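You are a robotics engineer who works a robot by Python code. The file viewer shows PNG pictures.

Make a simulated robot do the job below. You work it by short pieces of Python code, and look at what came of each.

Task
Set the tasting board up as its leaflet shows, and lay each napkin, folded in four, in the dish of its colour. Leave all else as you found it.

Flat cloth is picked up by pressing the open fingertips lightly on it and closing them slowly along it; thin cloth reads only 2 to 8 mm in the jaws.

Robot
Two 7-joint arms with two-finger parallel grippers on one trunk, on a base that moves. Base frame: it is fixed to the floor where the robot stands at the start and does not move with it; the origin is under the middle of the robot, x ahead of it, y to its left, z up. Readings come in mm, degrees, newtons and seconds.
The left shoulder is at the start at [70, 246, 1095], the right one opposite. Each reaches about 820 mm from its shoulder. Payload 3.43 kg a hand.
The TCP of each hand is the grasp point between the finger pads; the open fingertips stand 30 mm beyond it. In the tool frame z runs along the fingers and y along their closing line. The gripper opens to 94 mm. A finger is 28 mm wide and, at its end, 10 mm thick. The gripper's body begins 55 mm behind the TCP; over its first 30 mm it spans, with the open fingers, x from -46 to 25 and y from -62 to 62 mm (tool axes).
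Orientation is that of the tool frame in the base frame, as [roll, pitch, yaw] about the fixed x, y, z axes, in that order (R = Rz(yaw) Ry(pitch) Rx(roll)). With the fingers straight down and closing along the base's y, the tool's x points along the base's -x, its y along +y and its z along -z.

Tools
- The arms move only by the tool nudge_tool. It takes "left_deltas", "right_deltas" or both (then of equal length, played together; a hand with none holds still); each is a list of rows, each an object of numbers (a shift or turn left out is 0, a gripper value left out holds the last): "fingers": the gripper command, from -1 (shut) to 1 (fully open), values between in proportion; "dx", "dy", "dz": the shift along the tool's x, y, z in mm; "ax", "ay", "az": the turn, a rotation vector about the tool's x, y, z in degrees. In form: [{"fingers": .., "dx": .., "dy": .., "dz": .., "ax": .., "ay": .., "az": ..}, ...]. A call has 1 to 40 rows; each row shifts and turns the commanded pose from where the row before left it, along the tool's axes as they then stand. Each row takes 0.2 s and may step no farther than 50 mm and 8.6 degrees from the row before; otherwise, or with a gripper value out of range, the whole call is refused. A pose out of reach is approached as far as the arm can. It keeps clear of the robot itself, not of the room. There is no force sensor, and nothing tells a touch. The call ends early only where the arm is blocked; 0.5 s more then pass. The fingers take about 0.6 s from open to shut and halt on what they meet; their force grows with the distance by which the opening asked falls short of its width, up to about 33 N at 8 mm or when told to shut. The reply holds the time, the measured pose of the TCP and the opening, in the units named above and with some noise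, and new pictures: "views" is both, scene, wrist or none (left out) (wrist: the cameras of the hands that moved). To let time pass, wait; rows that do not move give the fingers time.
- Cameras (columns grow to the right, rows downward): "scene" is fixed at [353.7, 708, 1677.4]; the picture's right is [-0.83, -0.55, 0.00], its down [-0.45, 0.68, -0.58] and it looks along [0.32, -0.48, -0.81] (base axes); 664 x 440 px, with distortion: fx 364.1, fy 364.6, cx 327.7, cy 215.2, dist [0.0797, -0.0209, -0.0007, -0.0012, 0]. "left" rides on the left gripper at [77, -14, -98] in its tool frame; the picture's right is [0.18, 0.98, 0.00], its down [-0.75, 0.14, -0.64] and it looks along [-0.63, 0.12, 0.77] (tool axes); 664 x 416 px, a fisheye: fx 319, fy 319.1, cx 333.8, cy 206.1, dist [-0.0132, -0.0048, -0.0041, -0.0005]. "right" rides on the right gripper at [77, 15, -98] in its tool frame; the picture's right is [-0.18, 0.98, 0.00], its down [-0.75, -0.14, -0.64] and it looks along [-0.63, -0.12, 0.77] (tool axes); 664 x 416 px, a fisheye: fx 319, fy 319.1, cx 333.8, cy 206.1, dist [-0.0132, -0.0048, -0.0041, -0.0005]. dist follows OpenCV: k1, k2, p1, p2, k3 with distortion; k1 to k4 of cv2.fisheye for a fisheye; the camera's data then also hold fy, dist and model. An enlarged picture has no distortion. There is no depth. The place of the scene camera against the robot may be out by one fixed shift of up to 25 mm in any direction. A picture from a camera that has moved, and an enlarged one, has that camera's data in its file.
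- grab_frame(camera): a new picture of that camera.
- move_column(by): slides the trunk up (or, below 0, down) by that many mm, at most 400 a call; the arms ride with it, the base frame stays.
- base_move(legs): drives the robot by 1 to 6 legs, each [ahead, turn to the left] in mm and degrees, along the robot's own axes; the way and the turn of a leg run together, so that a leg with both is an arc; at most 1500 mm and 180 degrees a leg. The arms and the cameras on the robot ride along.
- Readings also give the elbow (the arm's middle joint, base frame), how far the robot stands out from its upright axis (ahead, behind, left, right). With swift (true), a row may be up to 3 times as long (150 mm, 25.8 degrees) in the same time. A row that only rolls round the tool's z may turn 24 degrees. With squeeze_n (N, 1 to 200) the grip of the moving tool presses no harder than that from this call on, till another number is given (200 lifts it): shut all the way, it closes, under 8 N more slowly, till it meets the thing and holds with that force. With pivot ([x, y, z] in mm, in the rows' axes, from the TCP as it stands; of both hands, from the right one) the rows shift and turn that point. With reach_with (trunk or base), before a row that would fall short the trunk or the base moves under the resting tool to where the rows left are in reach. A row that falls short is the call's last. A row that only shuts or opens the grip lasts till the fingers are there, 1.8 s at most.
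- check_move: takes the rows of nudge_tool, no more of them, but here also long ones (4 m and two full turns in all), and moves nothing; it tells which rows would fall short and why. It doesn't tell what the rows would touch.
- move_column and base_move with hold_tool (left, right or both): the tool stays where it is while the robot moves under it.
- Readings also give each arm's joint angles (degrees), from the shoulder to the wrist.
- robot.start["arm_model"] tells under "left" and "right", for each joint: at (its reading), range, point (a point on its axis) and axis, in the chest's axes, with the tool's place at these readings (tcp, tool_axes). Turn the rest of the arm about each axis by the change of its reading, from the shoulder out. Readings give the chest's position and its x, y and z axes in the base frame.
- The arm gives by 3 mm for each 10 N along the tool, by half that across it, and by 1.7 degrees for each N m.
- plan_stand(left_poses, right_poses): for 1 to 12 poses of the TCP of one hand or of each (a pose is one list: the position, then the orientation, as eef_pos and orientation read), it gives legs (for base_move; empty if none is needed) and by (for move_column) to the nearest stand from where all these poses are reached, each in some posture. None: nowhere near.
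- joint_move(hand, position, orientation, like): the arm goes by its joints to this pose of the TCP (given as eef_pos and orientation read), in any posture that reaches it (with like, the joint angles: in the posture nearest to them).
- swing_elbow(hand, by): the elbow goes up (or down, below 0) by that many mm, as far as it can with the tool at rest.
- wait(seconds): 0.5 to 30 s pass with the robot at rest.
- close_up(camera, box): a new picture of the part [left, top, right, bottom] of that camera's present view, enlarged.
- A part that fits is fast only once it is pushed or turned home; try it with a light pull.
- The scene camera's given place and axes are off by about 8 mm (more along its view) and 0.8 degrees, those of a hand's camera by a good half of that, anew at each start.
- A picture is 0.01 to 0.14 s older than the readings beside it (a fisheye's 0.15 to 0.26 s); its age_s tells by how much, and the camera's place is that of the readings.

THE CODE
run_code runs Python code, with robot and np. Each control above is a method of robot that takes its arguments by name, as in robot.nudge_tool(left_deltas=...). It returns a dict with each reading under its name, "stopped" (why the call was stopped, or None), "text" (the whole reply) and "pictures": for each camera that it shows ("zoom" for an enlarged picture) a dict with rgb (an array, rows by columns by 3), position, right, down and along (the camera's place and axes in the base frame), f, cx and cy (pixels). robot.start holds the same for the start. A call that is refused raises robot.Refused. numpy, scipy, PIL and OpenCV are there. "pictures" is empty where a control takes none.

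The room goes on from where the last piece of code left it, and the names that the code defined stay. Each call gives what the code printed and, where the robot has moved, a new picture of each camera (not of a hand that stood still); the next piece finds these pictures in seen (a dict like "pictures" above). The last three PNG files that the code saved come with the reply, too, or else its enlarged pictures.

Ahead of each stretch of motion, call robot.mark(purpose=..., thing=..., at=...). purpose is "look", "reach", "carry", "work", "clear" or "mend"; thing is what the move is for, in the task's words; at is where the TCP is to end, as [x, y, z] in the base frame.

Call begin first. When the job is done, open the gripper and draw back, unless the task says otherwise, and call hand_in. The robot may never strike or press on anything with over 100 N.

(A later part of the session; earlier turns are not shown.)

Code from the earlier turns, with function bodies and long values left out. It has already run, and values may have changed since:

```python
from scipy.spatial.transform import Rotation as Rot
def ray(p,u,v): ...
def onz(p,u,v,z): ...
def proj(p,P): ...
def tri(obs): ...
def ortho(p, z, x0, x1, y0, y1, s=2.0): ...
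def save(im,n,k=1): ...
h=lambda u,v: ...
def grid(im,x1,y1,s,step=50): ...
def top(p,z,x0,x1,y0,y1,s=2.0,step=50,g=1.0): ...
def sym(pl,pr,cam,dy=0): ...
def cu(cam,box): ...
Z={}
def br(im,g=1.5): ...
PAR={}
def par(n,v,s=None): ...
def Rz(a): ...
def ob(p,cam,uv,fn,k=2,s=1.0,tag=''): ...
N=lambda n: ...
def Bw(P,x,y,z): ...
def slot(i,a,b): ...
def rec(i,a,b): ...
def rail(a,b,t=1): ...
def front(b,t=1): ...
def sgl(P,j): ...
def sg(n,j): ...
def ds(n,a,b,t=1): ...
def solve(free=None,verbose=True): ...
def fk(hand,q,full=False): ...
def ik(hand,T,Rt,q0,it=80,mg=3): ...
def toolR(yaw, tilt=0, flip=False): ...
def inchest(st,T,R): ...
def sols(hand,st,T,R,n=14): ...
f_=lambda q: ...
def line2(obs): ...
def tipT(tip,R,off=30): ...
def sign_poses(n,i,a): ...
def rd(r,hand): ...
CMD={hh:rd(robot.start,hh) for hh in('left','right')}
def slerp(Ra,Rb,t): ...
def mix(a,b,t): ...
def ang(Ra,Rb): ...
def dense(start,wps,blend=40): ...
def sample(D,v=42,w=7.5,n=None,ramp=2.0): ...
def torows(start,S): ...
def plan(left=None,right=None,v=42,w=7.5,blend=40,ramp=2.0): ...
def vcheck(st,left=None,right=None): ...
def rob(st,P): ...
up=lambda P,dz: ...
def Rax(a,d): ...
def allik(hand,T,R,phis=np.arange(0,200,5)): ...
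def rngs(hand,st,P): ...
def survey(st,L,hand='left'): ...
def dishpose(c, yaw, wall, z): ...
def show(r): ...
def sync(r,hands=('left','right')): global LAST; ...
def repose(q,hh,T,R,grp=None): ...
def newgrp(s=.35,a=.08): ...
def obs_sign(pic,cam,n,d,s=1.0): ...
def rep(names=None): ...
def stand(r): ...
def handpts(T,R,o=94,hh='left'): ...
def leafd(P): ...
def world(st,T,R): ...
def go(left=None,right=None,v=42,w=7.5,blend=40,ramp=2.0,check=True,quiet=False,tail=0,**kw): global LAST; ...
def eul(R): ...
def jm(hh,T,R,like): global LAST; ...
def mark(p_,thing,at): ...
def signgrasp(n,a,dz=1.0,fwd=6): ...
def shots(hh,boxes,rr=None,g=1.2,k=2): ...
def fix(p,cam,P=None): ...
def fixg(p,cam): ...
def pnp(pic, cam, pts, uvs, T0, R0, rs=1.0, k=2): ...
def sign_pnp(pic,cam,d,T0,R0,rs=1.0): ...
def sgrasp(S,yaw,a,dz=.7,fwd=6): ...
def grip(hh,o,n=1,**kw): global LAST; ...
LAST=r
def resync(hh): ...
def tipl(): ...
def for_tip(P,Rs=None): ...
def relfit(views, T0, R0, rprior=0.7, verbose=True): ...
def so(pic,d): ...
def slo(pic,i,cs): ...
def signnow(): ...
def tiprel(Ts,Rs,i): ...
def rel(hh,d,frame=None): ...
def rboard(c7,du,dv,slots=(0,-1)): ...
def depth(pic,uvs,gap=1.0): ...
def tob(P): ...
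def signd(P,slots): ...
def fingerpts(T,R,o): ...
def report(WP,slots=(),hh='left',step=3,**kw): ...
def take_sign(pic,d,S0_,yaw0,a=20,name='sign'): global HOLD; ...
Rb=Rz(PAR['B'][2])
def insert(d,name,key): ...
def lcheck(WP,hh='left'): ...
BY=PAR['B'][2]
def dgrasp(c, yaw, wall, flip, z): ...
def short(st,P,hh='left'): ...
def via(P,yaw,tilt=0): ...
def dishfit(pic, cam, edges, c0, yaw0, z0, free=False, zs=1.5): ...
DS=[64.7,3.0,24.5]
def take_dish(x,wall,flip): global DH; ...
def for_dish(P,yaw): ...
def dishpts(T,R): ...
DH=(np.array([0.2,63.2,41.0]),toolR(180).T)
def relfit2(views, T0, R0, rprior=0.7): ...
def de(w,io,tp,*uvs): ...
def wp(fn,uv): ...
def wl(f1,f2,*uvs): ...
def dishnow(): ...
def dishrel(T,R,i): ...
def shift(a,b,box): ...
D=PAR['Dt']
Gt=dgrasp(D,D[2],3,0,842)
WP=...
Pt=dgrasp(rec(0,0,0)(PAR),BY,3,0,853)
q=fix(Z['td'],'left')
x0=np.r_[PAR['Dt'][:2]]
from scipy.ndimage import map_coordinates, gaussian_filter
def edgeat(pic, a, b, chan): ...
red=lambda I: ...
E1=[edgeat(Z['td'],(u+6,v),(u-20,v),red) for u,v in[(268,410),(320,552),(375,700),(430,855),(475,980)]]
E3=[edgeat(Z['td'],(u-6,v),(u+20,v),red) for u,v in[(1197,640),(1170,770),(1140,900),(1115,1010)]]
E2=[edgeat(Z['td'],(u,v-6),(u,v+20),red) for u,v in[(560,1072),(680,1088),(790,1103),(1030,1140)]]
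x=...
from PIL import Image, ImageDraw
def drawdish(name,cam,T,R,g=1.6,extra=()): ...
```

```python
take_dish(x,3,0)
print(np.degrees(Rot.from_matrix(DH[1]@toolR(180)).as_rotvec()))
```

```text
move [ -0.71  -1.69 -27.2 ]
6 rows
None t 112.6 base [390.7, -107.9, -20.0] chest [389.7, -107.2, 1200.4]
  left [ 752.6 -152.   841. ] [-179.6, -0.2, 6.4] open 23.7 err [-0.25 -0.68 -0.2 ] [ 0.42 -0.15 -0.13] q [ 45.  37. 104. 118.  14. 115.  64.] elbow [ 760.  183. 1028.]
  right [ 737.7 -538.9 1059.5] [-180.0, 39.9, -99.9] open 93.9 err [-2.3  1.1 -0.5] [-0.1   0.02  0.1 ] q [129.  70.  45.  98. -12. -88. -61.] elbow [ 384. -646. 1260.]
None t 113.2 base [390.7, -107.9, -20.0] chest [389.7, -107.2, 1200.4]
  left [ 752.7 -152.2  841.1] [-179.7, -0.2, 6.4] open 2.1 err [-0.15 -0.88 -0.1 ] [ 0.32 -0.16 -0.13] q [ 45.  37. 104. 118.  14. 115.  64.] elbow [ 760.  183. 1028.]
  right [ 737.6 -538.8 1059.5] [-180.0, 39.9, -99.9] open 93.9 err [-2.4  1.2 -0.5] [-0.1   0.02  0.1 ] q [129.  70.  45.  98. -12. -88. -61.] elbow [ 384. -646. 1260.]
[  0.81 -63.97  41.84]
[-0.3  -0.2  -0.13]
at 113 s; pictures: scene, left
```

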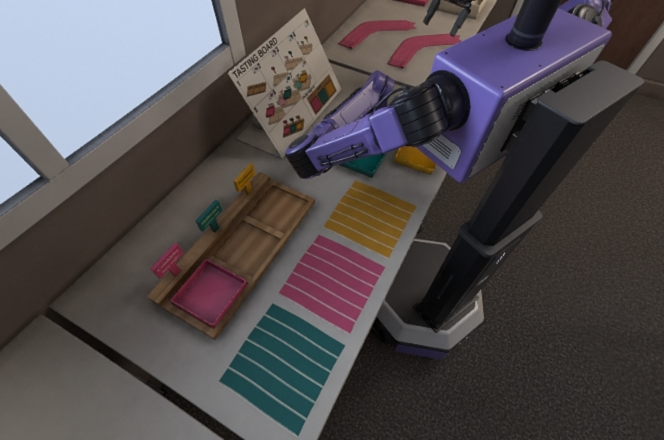

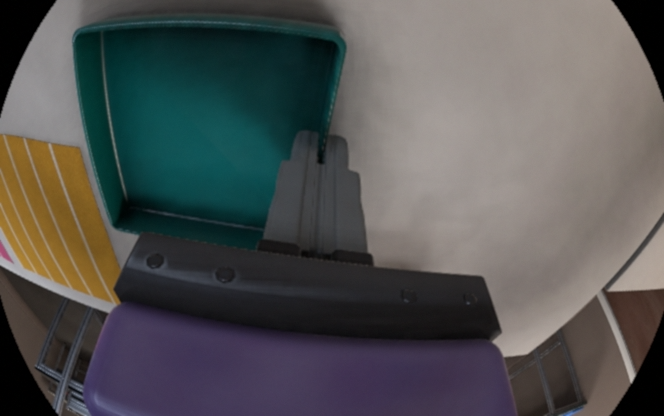

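```python
DH=(np.array([0.5,-63.4,41.5]),toolR(180).T)
A=for_dish(rec(0,0,0)(PAR)+Rb@[-1,1,9],BY); print(A[0])
WP=[up(CMD['left'],58),(np.array([822.,60,900]),A[1]),up(A,32),A]
print(lcheck(WP)); report(WP,(1,0,-1),'left')
```

```text
[827.62 329.33 869.5 ]
every row is in reach
15 every row is in reach
   [ 753. -151.  856.] leaf 204 low 826 signs 336.6
   [780. -67. 900.] leaf 196 low 870 signs 258.4
   [818.  52. 900.] leaf 153 low 870 signs 144.4
   [824. 177. 901.] leaf 180 low 871 signs 83.5
   [827. 302. 901.] leaf 247 low 871 signs 80.1
at 113 s; pictures: scene
```

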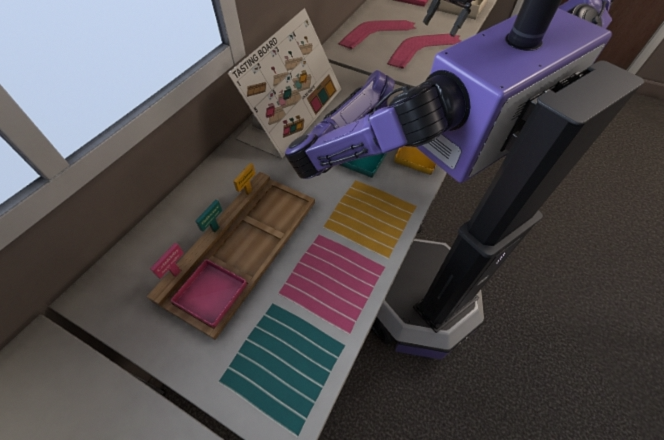

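```python
mark('carry','teal dish',A[0]-[0,0,17]); r=go(left=WP,blend=40,ramp=3,tail=3)
dishrel(*dishnow(),0)
shots('left',{'td':[50,0,400,270]},g=1.6)
Z['sc']=cu('scene',[165,185,315,335]); save(br(Z['sc']['rgb'],1.5),'sc.png',2)
```

```text
19 rows
None t 117.1 base [390.7, -107.9, -20.0] chest [389.8, -106.9, 1200.1]
  left [829.8 330.9 871.6] [-179.5, -0.2, 5.4] open 2.1 err [2.18 1.57 2.1 ] [ 0.52 -0.15 -0.14] q [ 37. 116. 102. 114.  81.  56.   9.] elbow [ 580.  378. 1283.]
  right [ 737.7 -538.6 1059.6] [-180.0, 39.9, -99.9] open 93.9 err [-2.3  1.4 -0.4] [-0.1   0.02  0.1 ] q [129.  70.  45.  98. -12. -88. -61.] elbow [ 382. -646. 1261.]
dish-recess (ahead,left,above frame) [ 1.63  2.71 11.66] turn [ 0.5  -0.2  -0.14]
left given cam offset [ 76.19 -14.78 -98.21]
at 117 s; pictures: scene, left, td.png, sc.png
```

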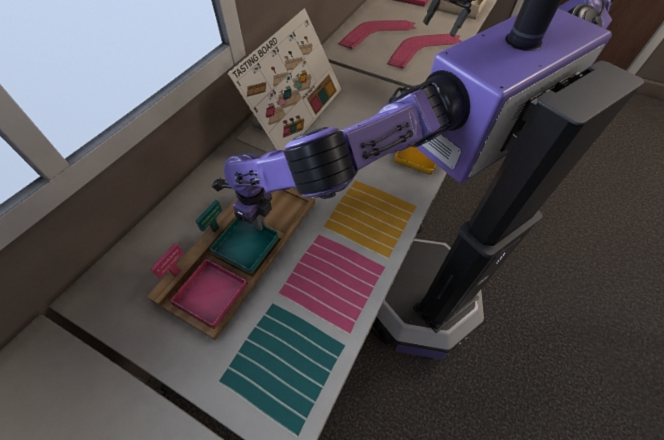

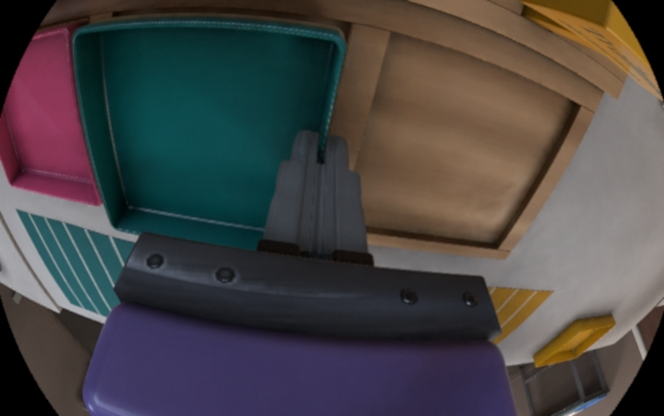

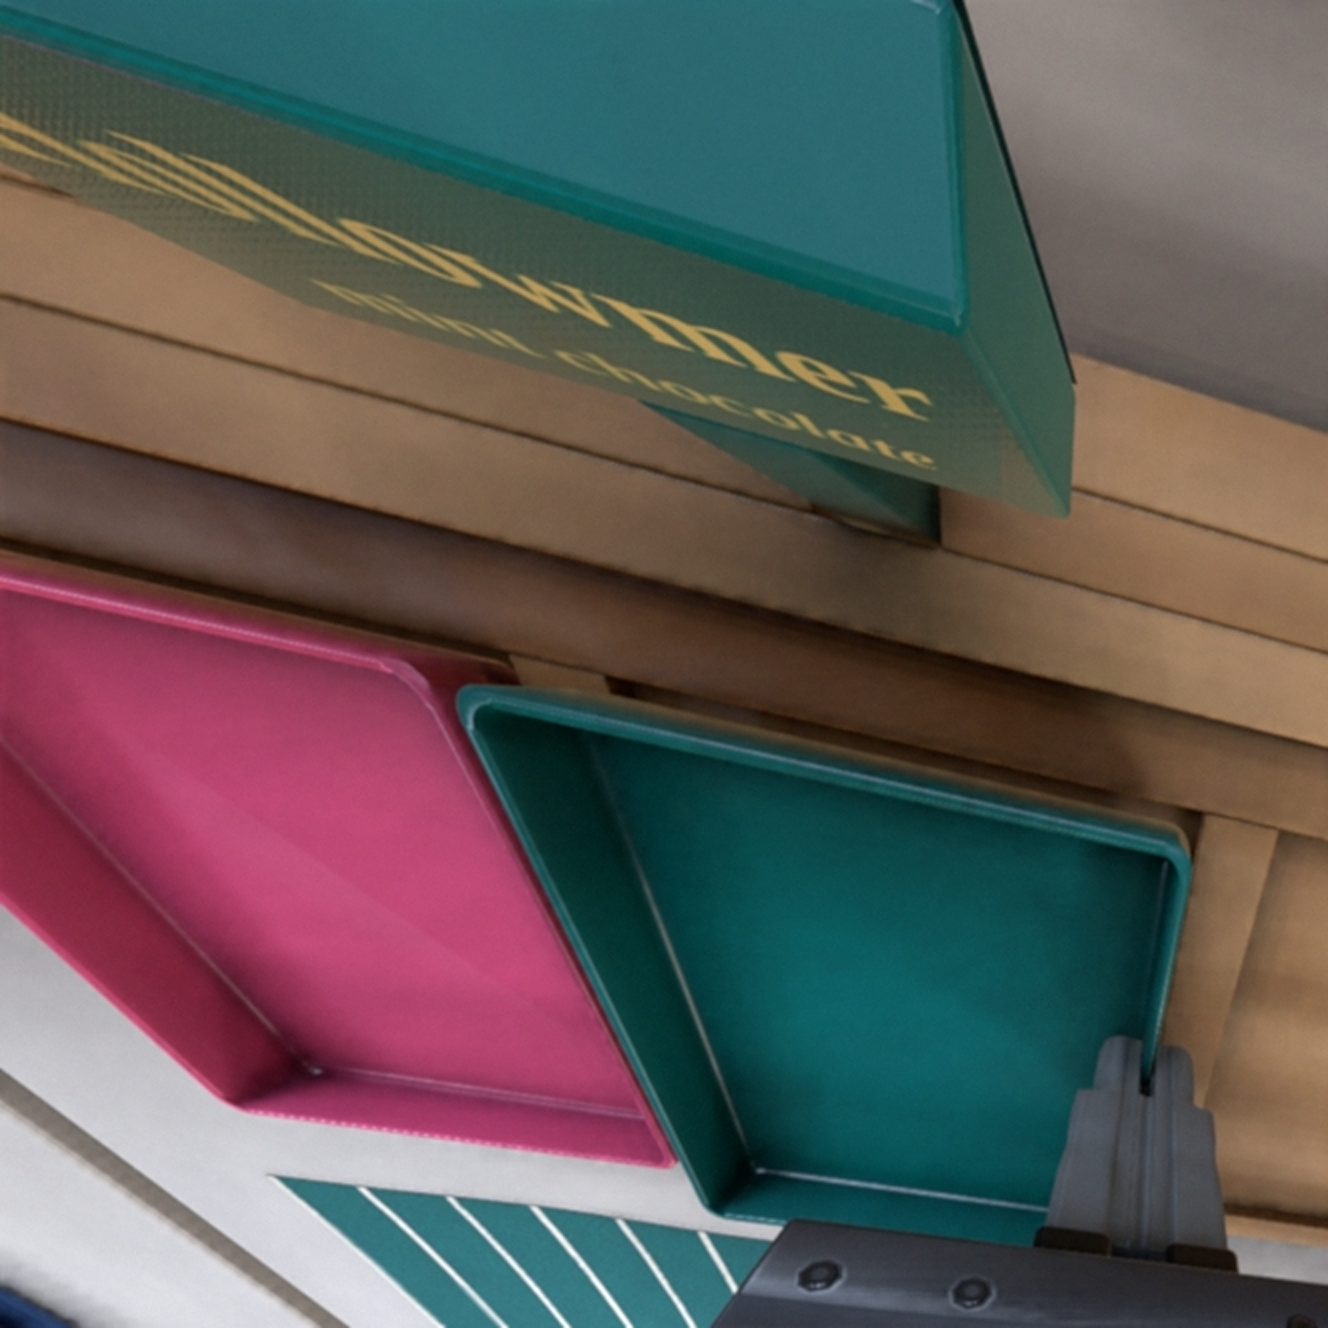

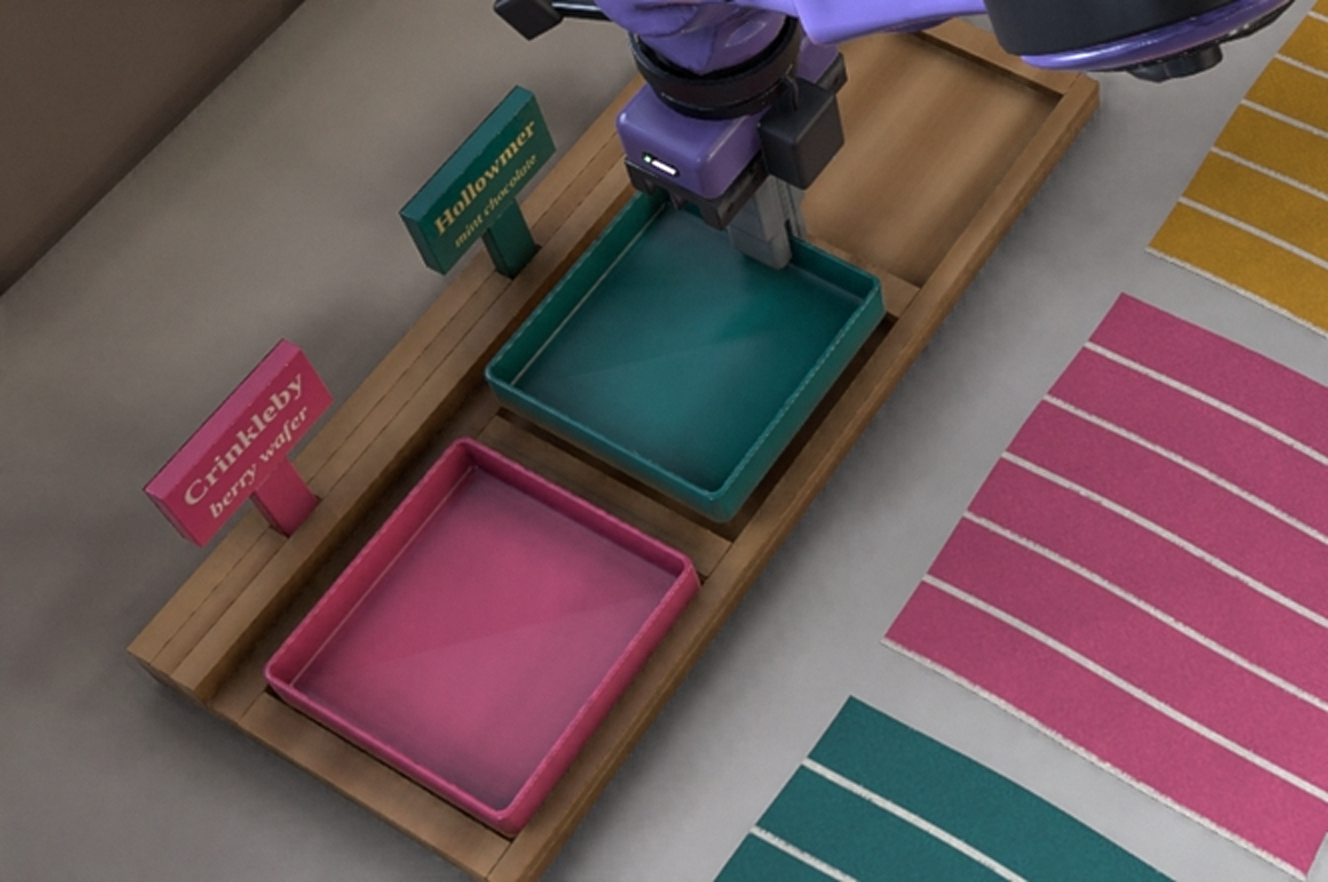

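```python
shots('left',{'te':[200,0,520,270]},g=1.5)
Z['rc']=cu('right',[335,165,405,235])
T,R=dishnow()
def recl(i): return [rec(i,a,b)(PAR) for a,b in[(1,1),(1,-1),(-1,-1),(-1,1),(1,1)]]
drawdish('te','left',T,R,1.5,[recl(0),recl(-1),recl(1)])
drawdish('sc','scene',T,R,1.5,[recl(0),recl(-1),recl(1)])
```

```text
left given cam offset [ 76.19 -14.78 -98.21]
at 117 s; pictures: te.png, te_o.png, sc_o.png
```

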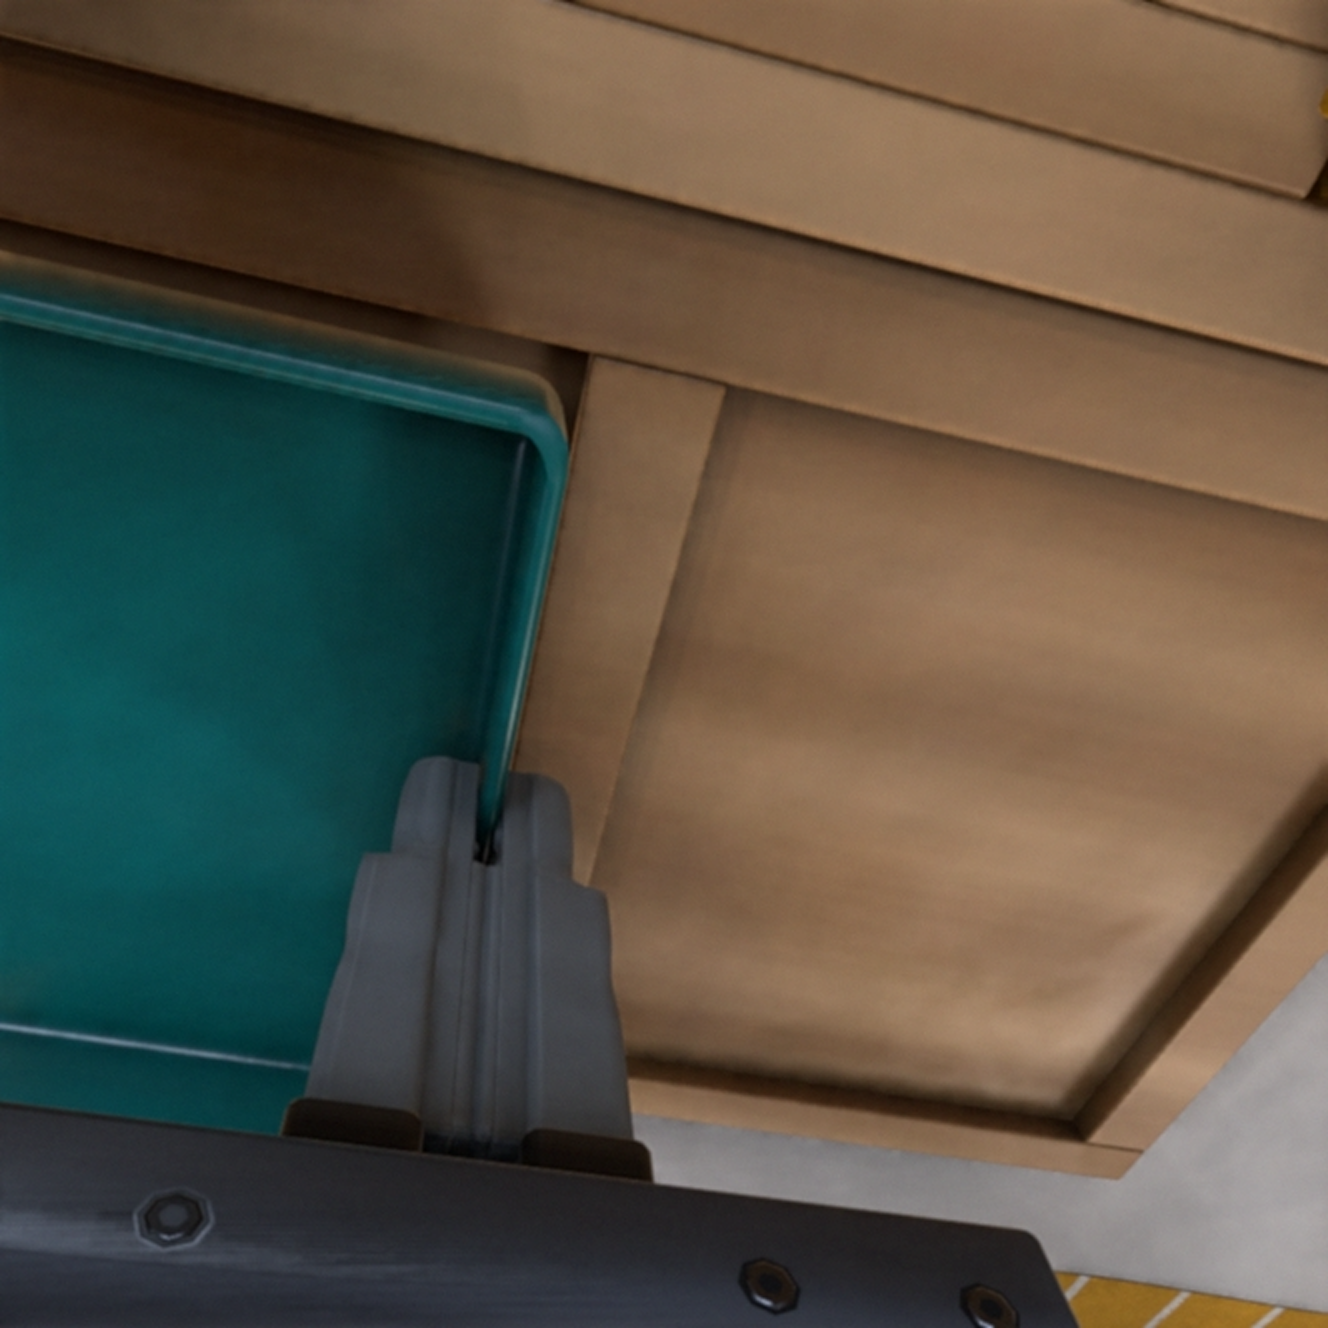

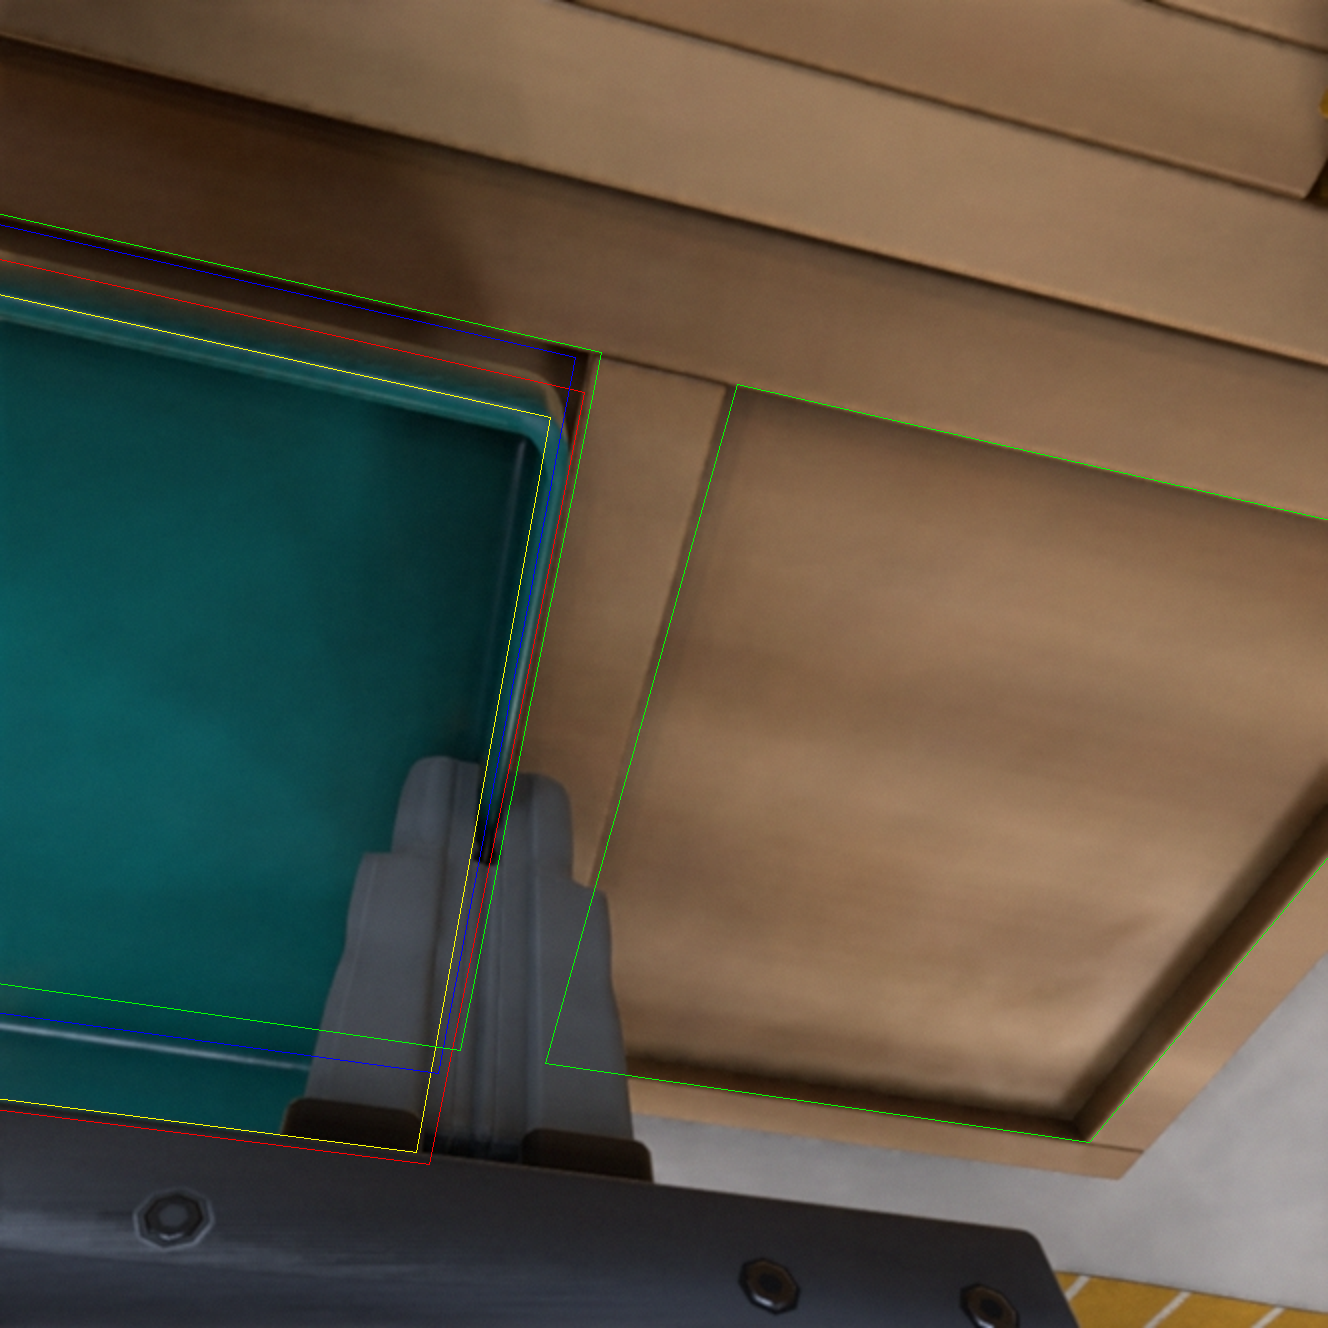

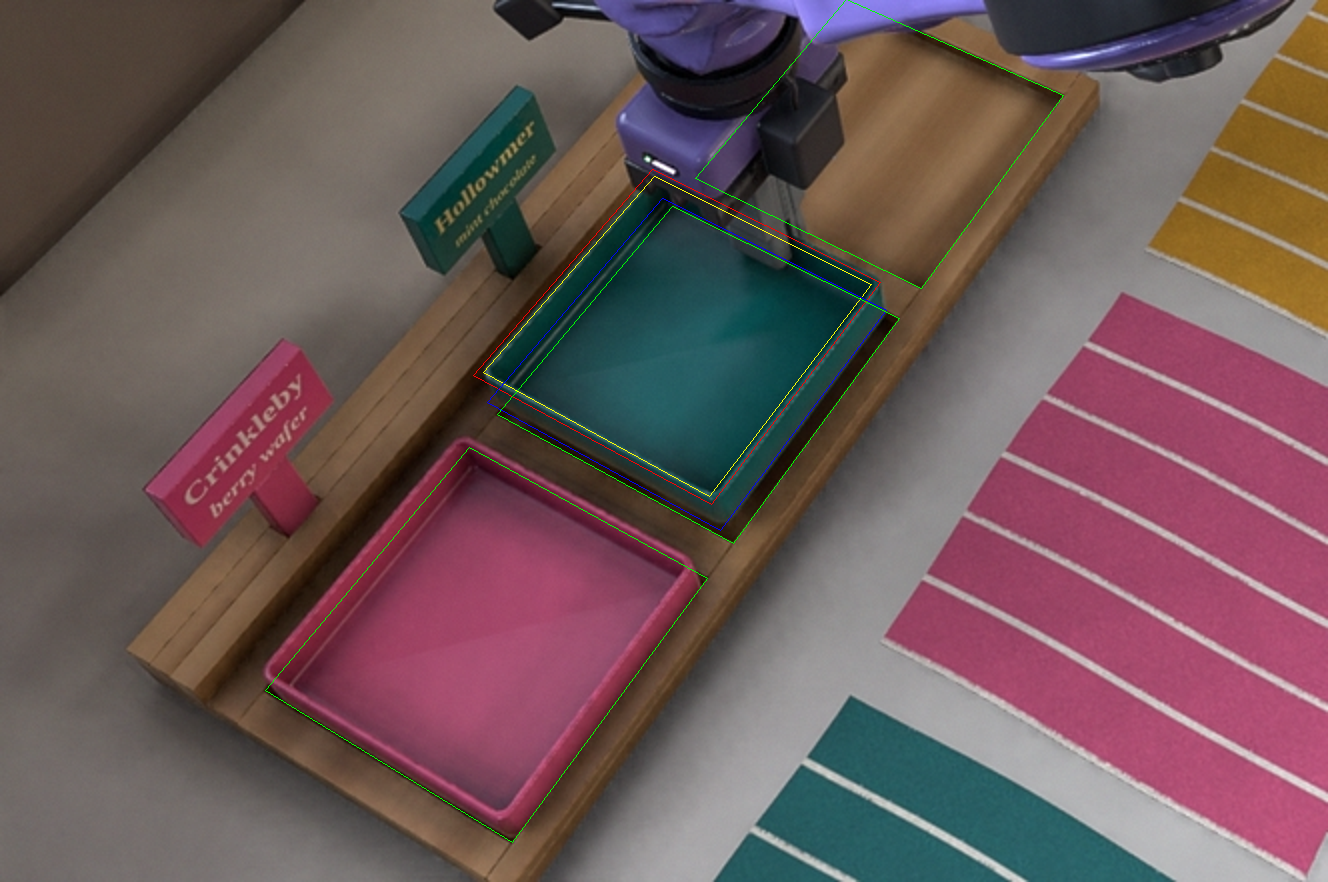

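```python
Et=[edgeat(Z['td'],(u+10,v),(u-14,v),red) for u,v in[(490,780),(560,925),(630,1065),(690,1185)]]; print(Et)
V1=('left',Z['te'],[wp(rec(0,1,-1),(589,353)),wp(rec(-1,1,1),(725,386)),wp(rec(-1,-1,-1),(1087,1141)),wl(rec(0,1,1),rec(-1,1,-1),(0,218),(300,287),(1300,514)),wl(rec(-1,1,1),rec(-1,-1,1),(600,855),(663,620)),
  de(0,'i',1,(0,320),(250,375),(500,430)),de(0,'o',0,(0,250),(300,317),(520,367)),de(3,'o',1,(563,490),(540,615),(512,760))])
V2=('left',Z['td'],[wp(rec(0,1,1),(608,677)),wp(rec(1,1,-1),(510,657)),wp(rec(0,1,-1),(1202,813)),wp(rec(-1,1,1),(1277,829)),de(1,'o',1,*Et),de(2,'o',1,(740,1218)),de(0,'i',1,(500,713),(900,799),(1150,851))])
V3=('scene',Z['sc'],[wp(rec(0,-1,1),(733,542)),wp(rec(0,-1,-1),(899,319)),wp(rec(0,1,1),(499,412)),wp(rec(-1,-1,1),(921,288)),wp(rec(-1,-1,-1),(1062,96)),wp(rec(1,-1,1),(512,841)),
  de(0,'o',1,(520,331),(600,241)),de(2,'o',0,(760,481),(860,348)),de(2,'i',1,(740,459),(850,314)),de(1,'i',1,(520,390),(680,478)),de(3,'o',1,(830,254),(870,274))])
for V in([V1,V2],[V1,V2,V3]):
    Td,Rd=relfit2(V,*dishnow()); d,a=dishrel(Td,Rd,0)
drawdish('sc','scene',Td,Rd,1.5,[recl(0),recl(-1),recl(1)]); drawdish('td','left',Td,Rd,1.5,[recl(0),recl(-1),recl(1)])
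```

```text
[(np.float64(495.4), np.float64(780.0)), (np.float64(553.6), np.float64(925.0)), (np.float64(625.6), np.float64(1065.0)), (np.float64(691.6), np.float64(1185.0))]
rms 0.8806445553350565 max 4.227952526119747 cams [[ 0.55 -1.23 -0.56 -0.11  0.03 -0.17]
 [ 0.42 -1.77  0.68 -0.08 -0.13 -0.15]]
dish-recess (ahead,left,above frame) [ 0.3   1.22 12.89] turn [ 0.58 -0.45 -0.21]
rms 0.8250399973828834 max 3.51224167833004 cams [[ 0.57 -0.86 -0.95 -0.23  0.06 -0.15]
 [ 0.28 -1.94  0.46 -0.02 -0.19 -0.16]
 [-0.05  0.03  0.03  0.    0.    0.  ]]
dish-recess (ahead,left,above frame) [ 0.13  1.31 12.27] turn [ 0.51 -0.23 -0.2 ]
at 117 s; pictures: sc_o.png, td_o.png
```

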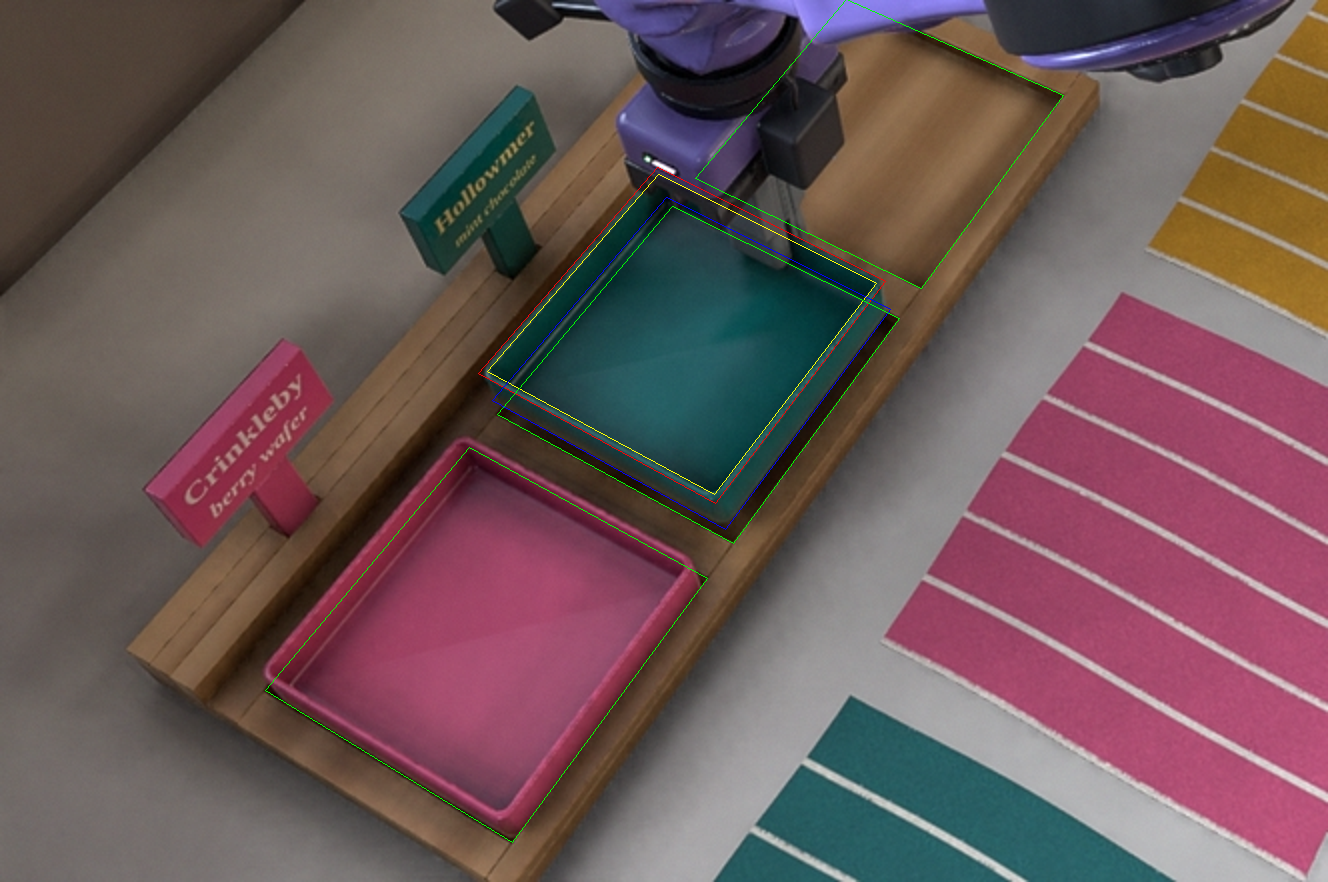

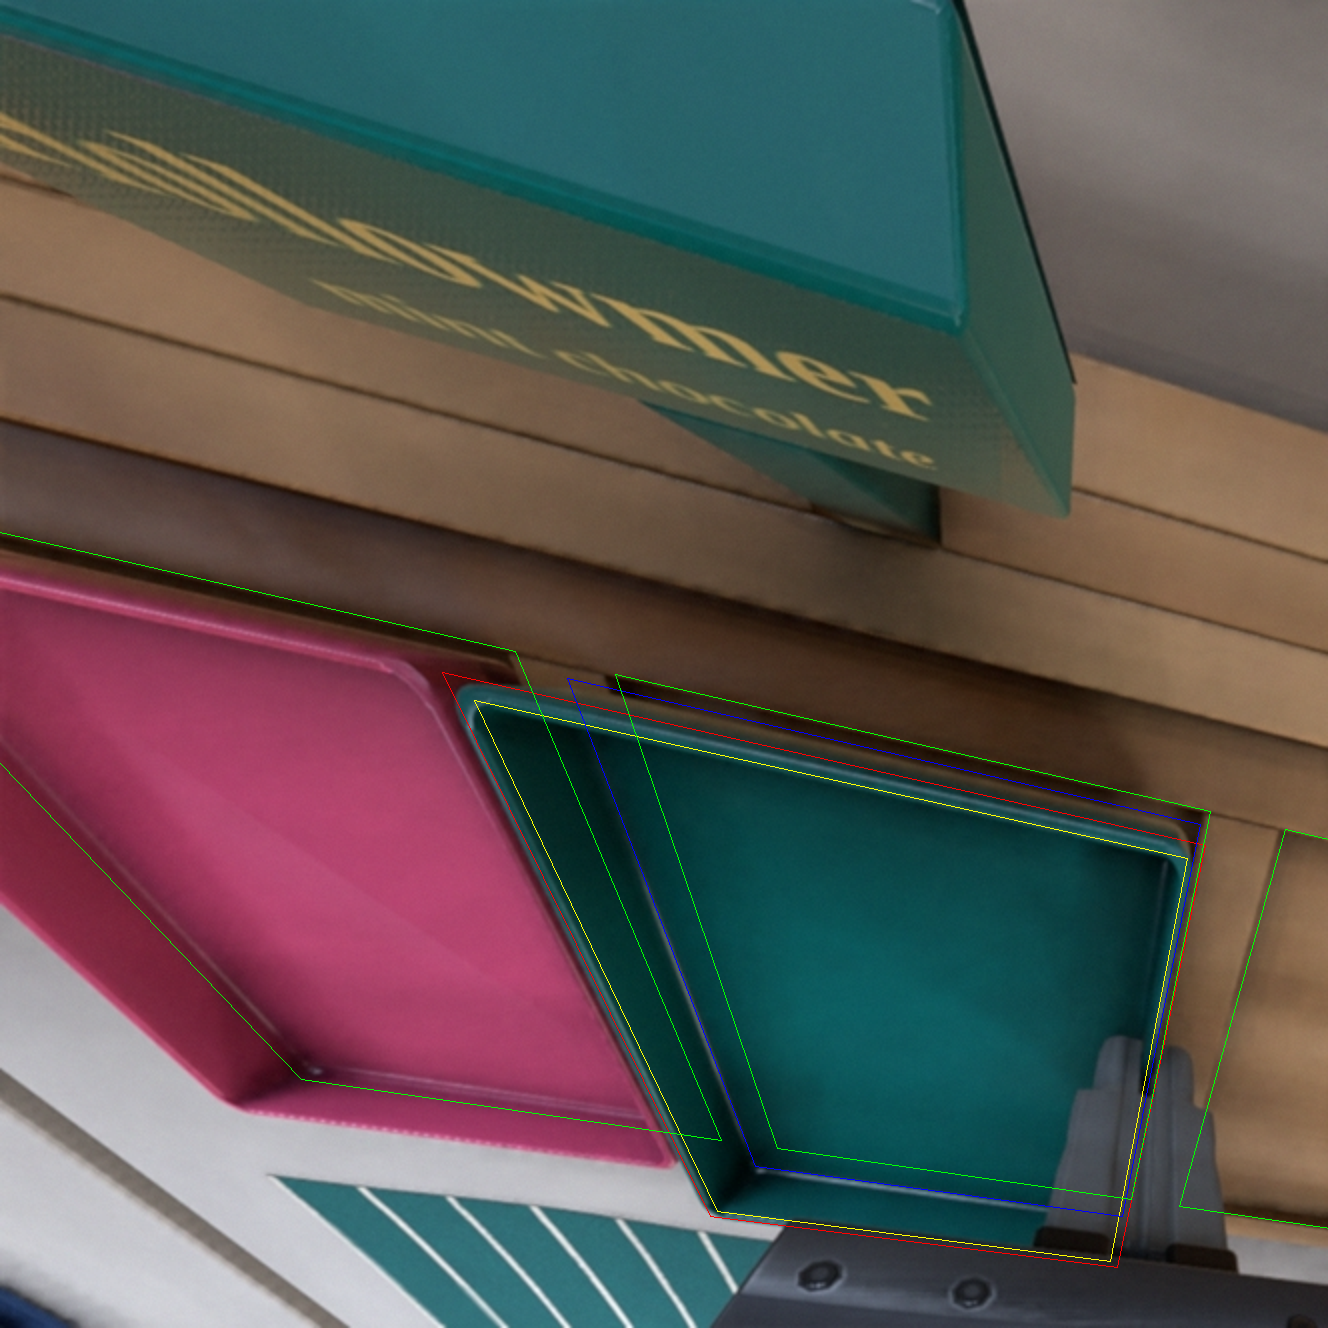

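```python
def corrected(d,a,dz,hh='left'):
    T,R=CMD[hh]; c=T+R@DH[0]; Q=Rb@Rot.from_rotvec(np.radians(-np.array(a))).as_matrix()@Rb.T
    return (c+Rb@[-d[0],-d[1],dz]+Q@(T-c),Q@R)
P1=corrected(d,a*.8,-7); T0=rd(LAST,'left')[0]
r=go(left=[P1,up(P1,-10.5)],v=4.5,blend=3,tail=2)
dishrel(*dishnow(),0)
shots('left',{'te':[200,0,520,270]},g=1.5)
Z['sc']=cu('scene',[190,200,300,310]); save(br(Z['sc']['rgb'],1.5),'sc.png',2)
```

```text
8 rows
None t 119.1 base [390.7, -107.9, -20.0] chest [389.4, -107.5, 1200.2]
  left [829.9 328.  856.9] [-179.9, 0.9, 5.8] open 2.1 err [ 2.   -0.34  4.46] [0.43 0.76 0.09] q [ 37. 113. 101. 112.  81.  56.   9.] elbow [ 588.  379. 1272.]
  right [ 737.3 -539.2 1059.3] [-180.0, 40.0, -100.0] open 93.9 err [-2.7  0.8 -0.7] [-0. -0.  0.] q [129.  70.  45.  98. -12. -88. -61.] elbow [ 382. -646. 1261.]
dish-recess (ahead,left,above frame) [ 0.21 -0.48 -3.49] turn [0.1  0.9  0.25]
left given cam offset [ 75.97 -14.81 -96.38]
at 119 s; pictures: scene, left, te.png, sc.png
```

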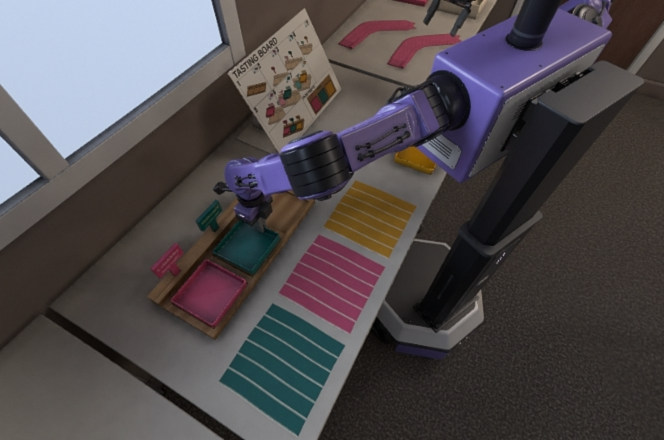

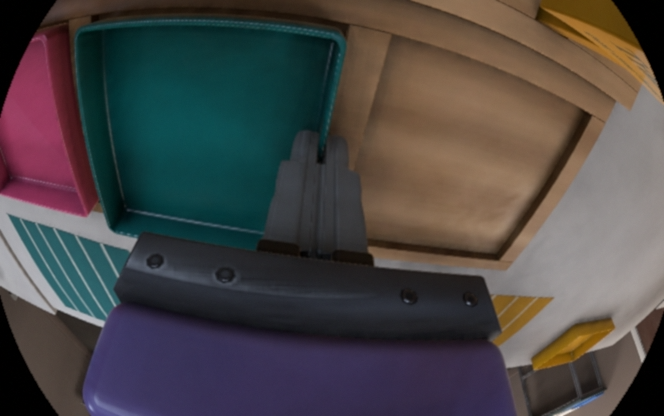

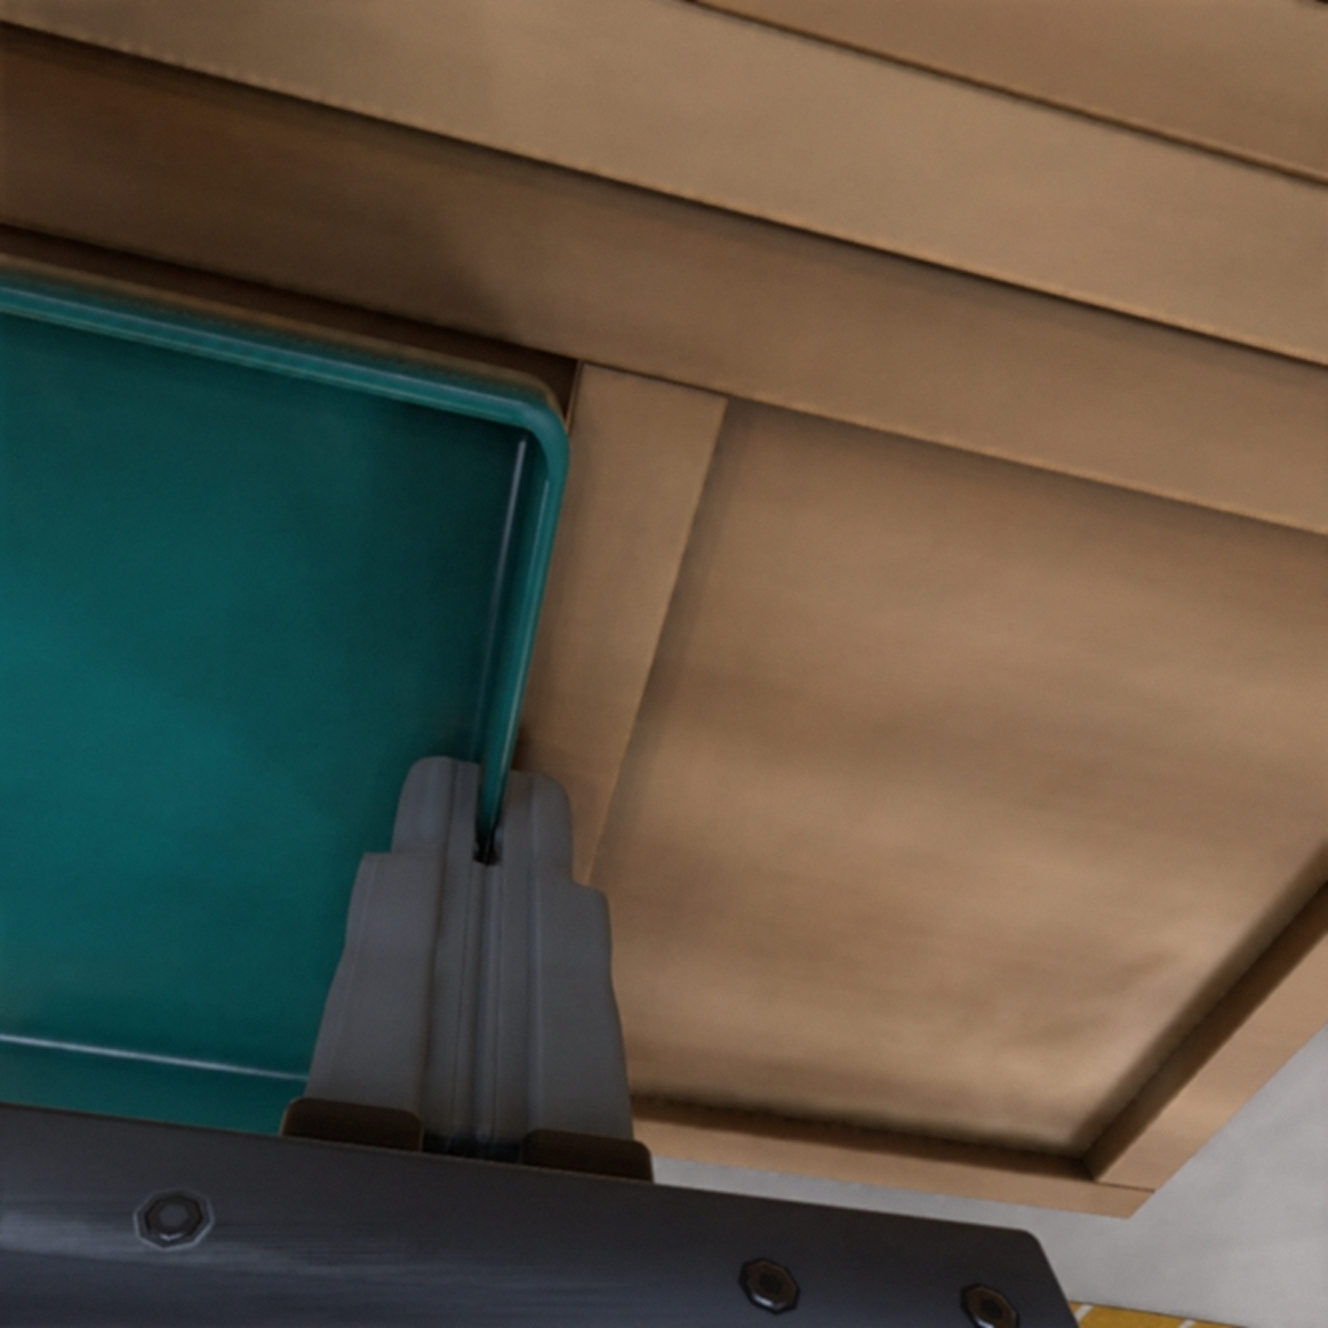

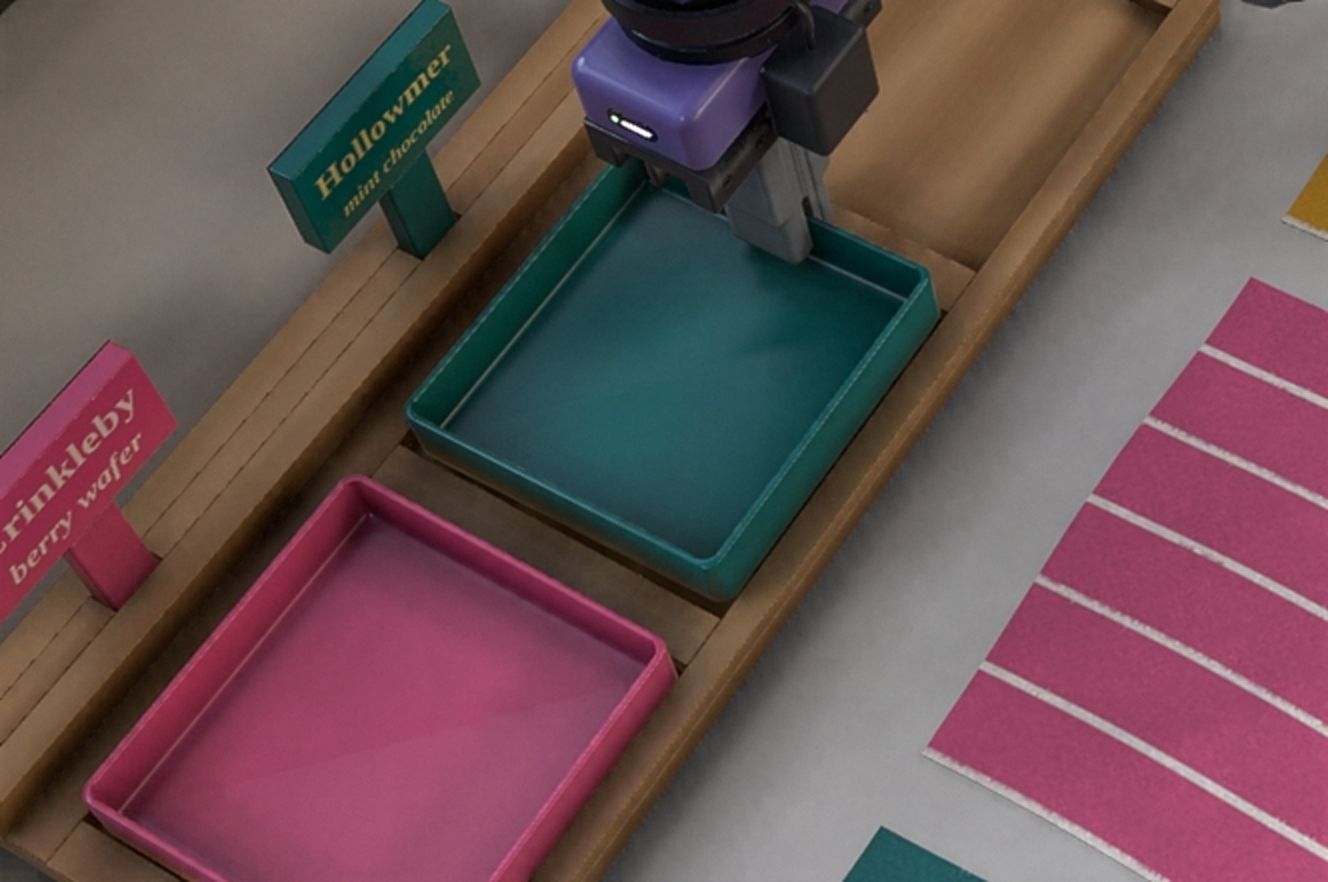

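```python
V1=('left',Z['te'],[wp(rec(0,1,-1),(580,362)),wp(rec(-1,1,1),(726,398)),wp(rec(-1,-1,-1),(1097,1183)),wl(rec(0,1,1),rec(-1,1,-1),(0,226),(300,297),(1300,529)),wl(rec(-1,1,1),rec(-1,-1,1),(601,855),(665,620)),
  de(0,'i',1,(0,316),(250,371),(500,426)),de(0,'o',0,(0,253),(300,319),(520,369)),de(3,'o',1,(564,490),(541,615),(513,760))])
V3=('scene',Z['sc'],[wp(rec(0,-1,1),(719,617)),wp(rec(0,-1,-1),(946,311)),wp(rec(0,1,1),(400,442)),wp(rec(-1,-1,1),(976,271)),wp(rec(-1,-1,-1),(1168,11)),wp(rec(1,-1,-1),(683,668)),
  de(0,'o',1,(420,391),(520,274),(600,180)),de(2,'i',1,(730,540),(820,416),(910,292)),de(1,'i',1,(430,424),(560,490),(690,556)),de(3,'o',1,(840,227),(910,260))])
Td,Rd=relfit2([V1,V3],*dishnow(),rprior=1.5); d,a=dishrel(Td,Rd,0)
drawdish('sc','scene',Td,Rd,1.5,[recl(0),recl(-1),recl(1)])
Z['rc']=cu('right',[345,170,405,225]); save(br(Z['rc']['rgb'],1.5),'rc.png',2)
```

```text
rms 0.7965532300008321 max 3.134588757766244 cams [[ 1.22 -1.06 -1.09 -0.01  0.23 -0.2 ]
 [-0.17 -0.05 -0.01 -0.01  0.02 -0.01]]
dish-recess (ahead,left,above frame) [-1.73 -2.55 -4.14] turn [-1.28  2.49  0.37]
at 119 s; pictures: sc_o.png, rc.png
```

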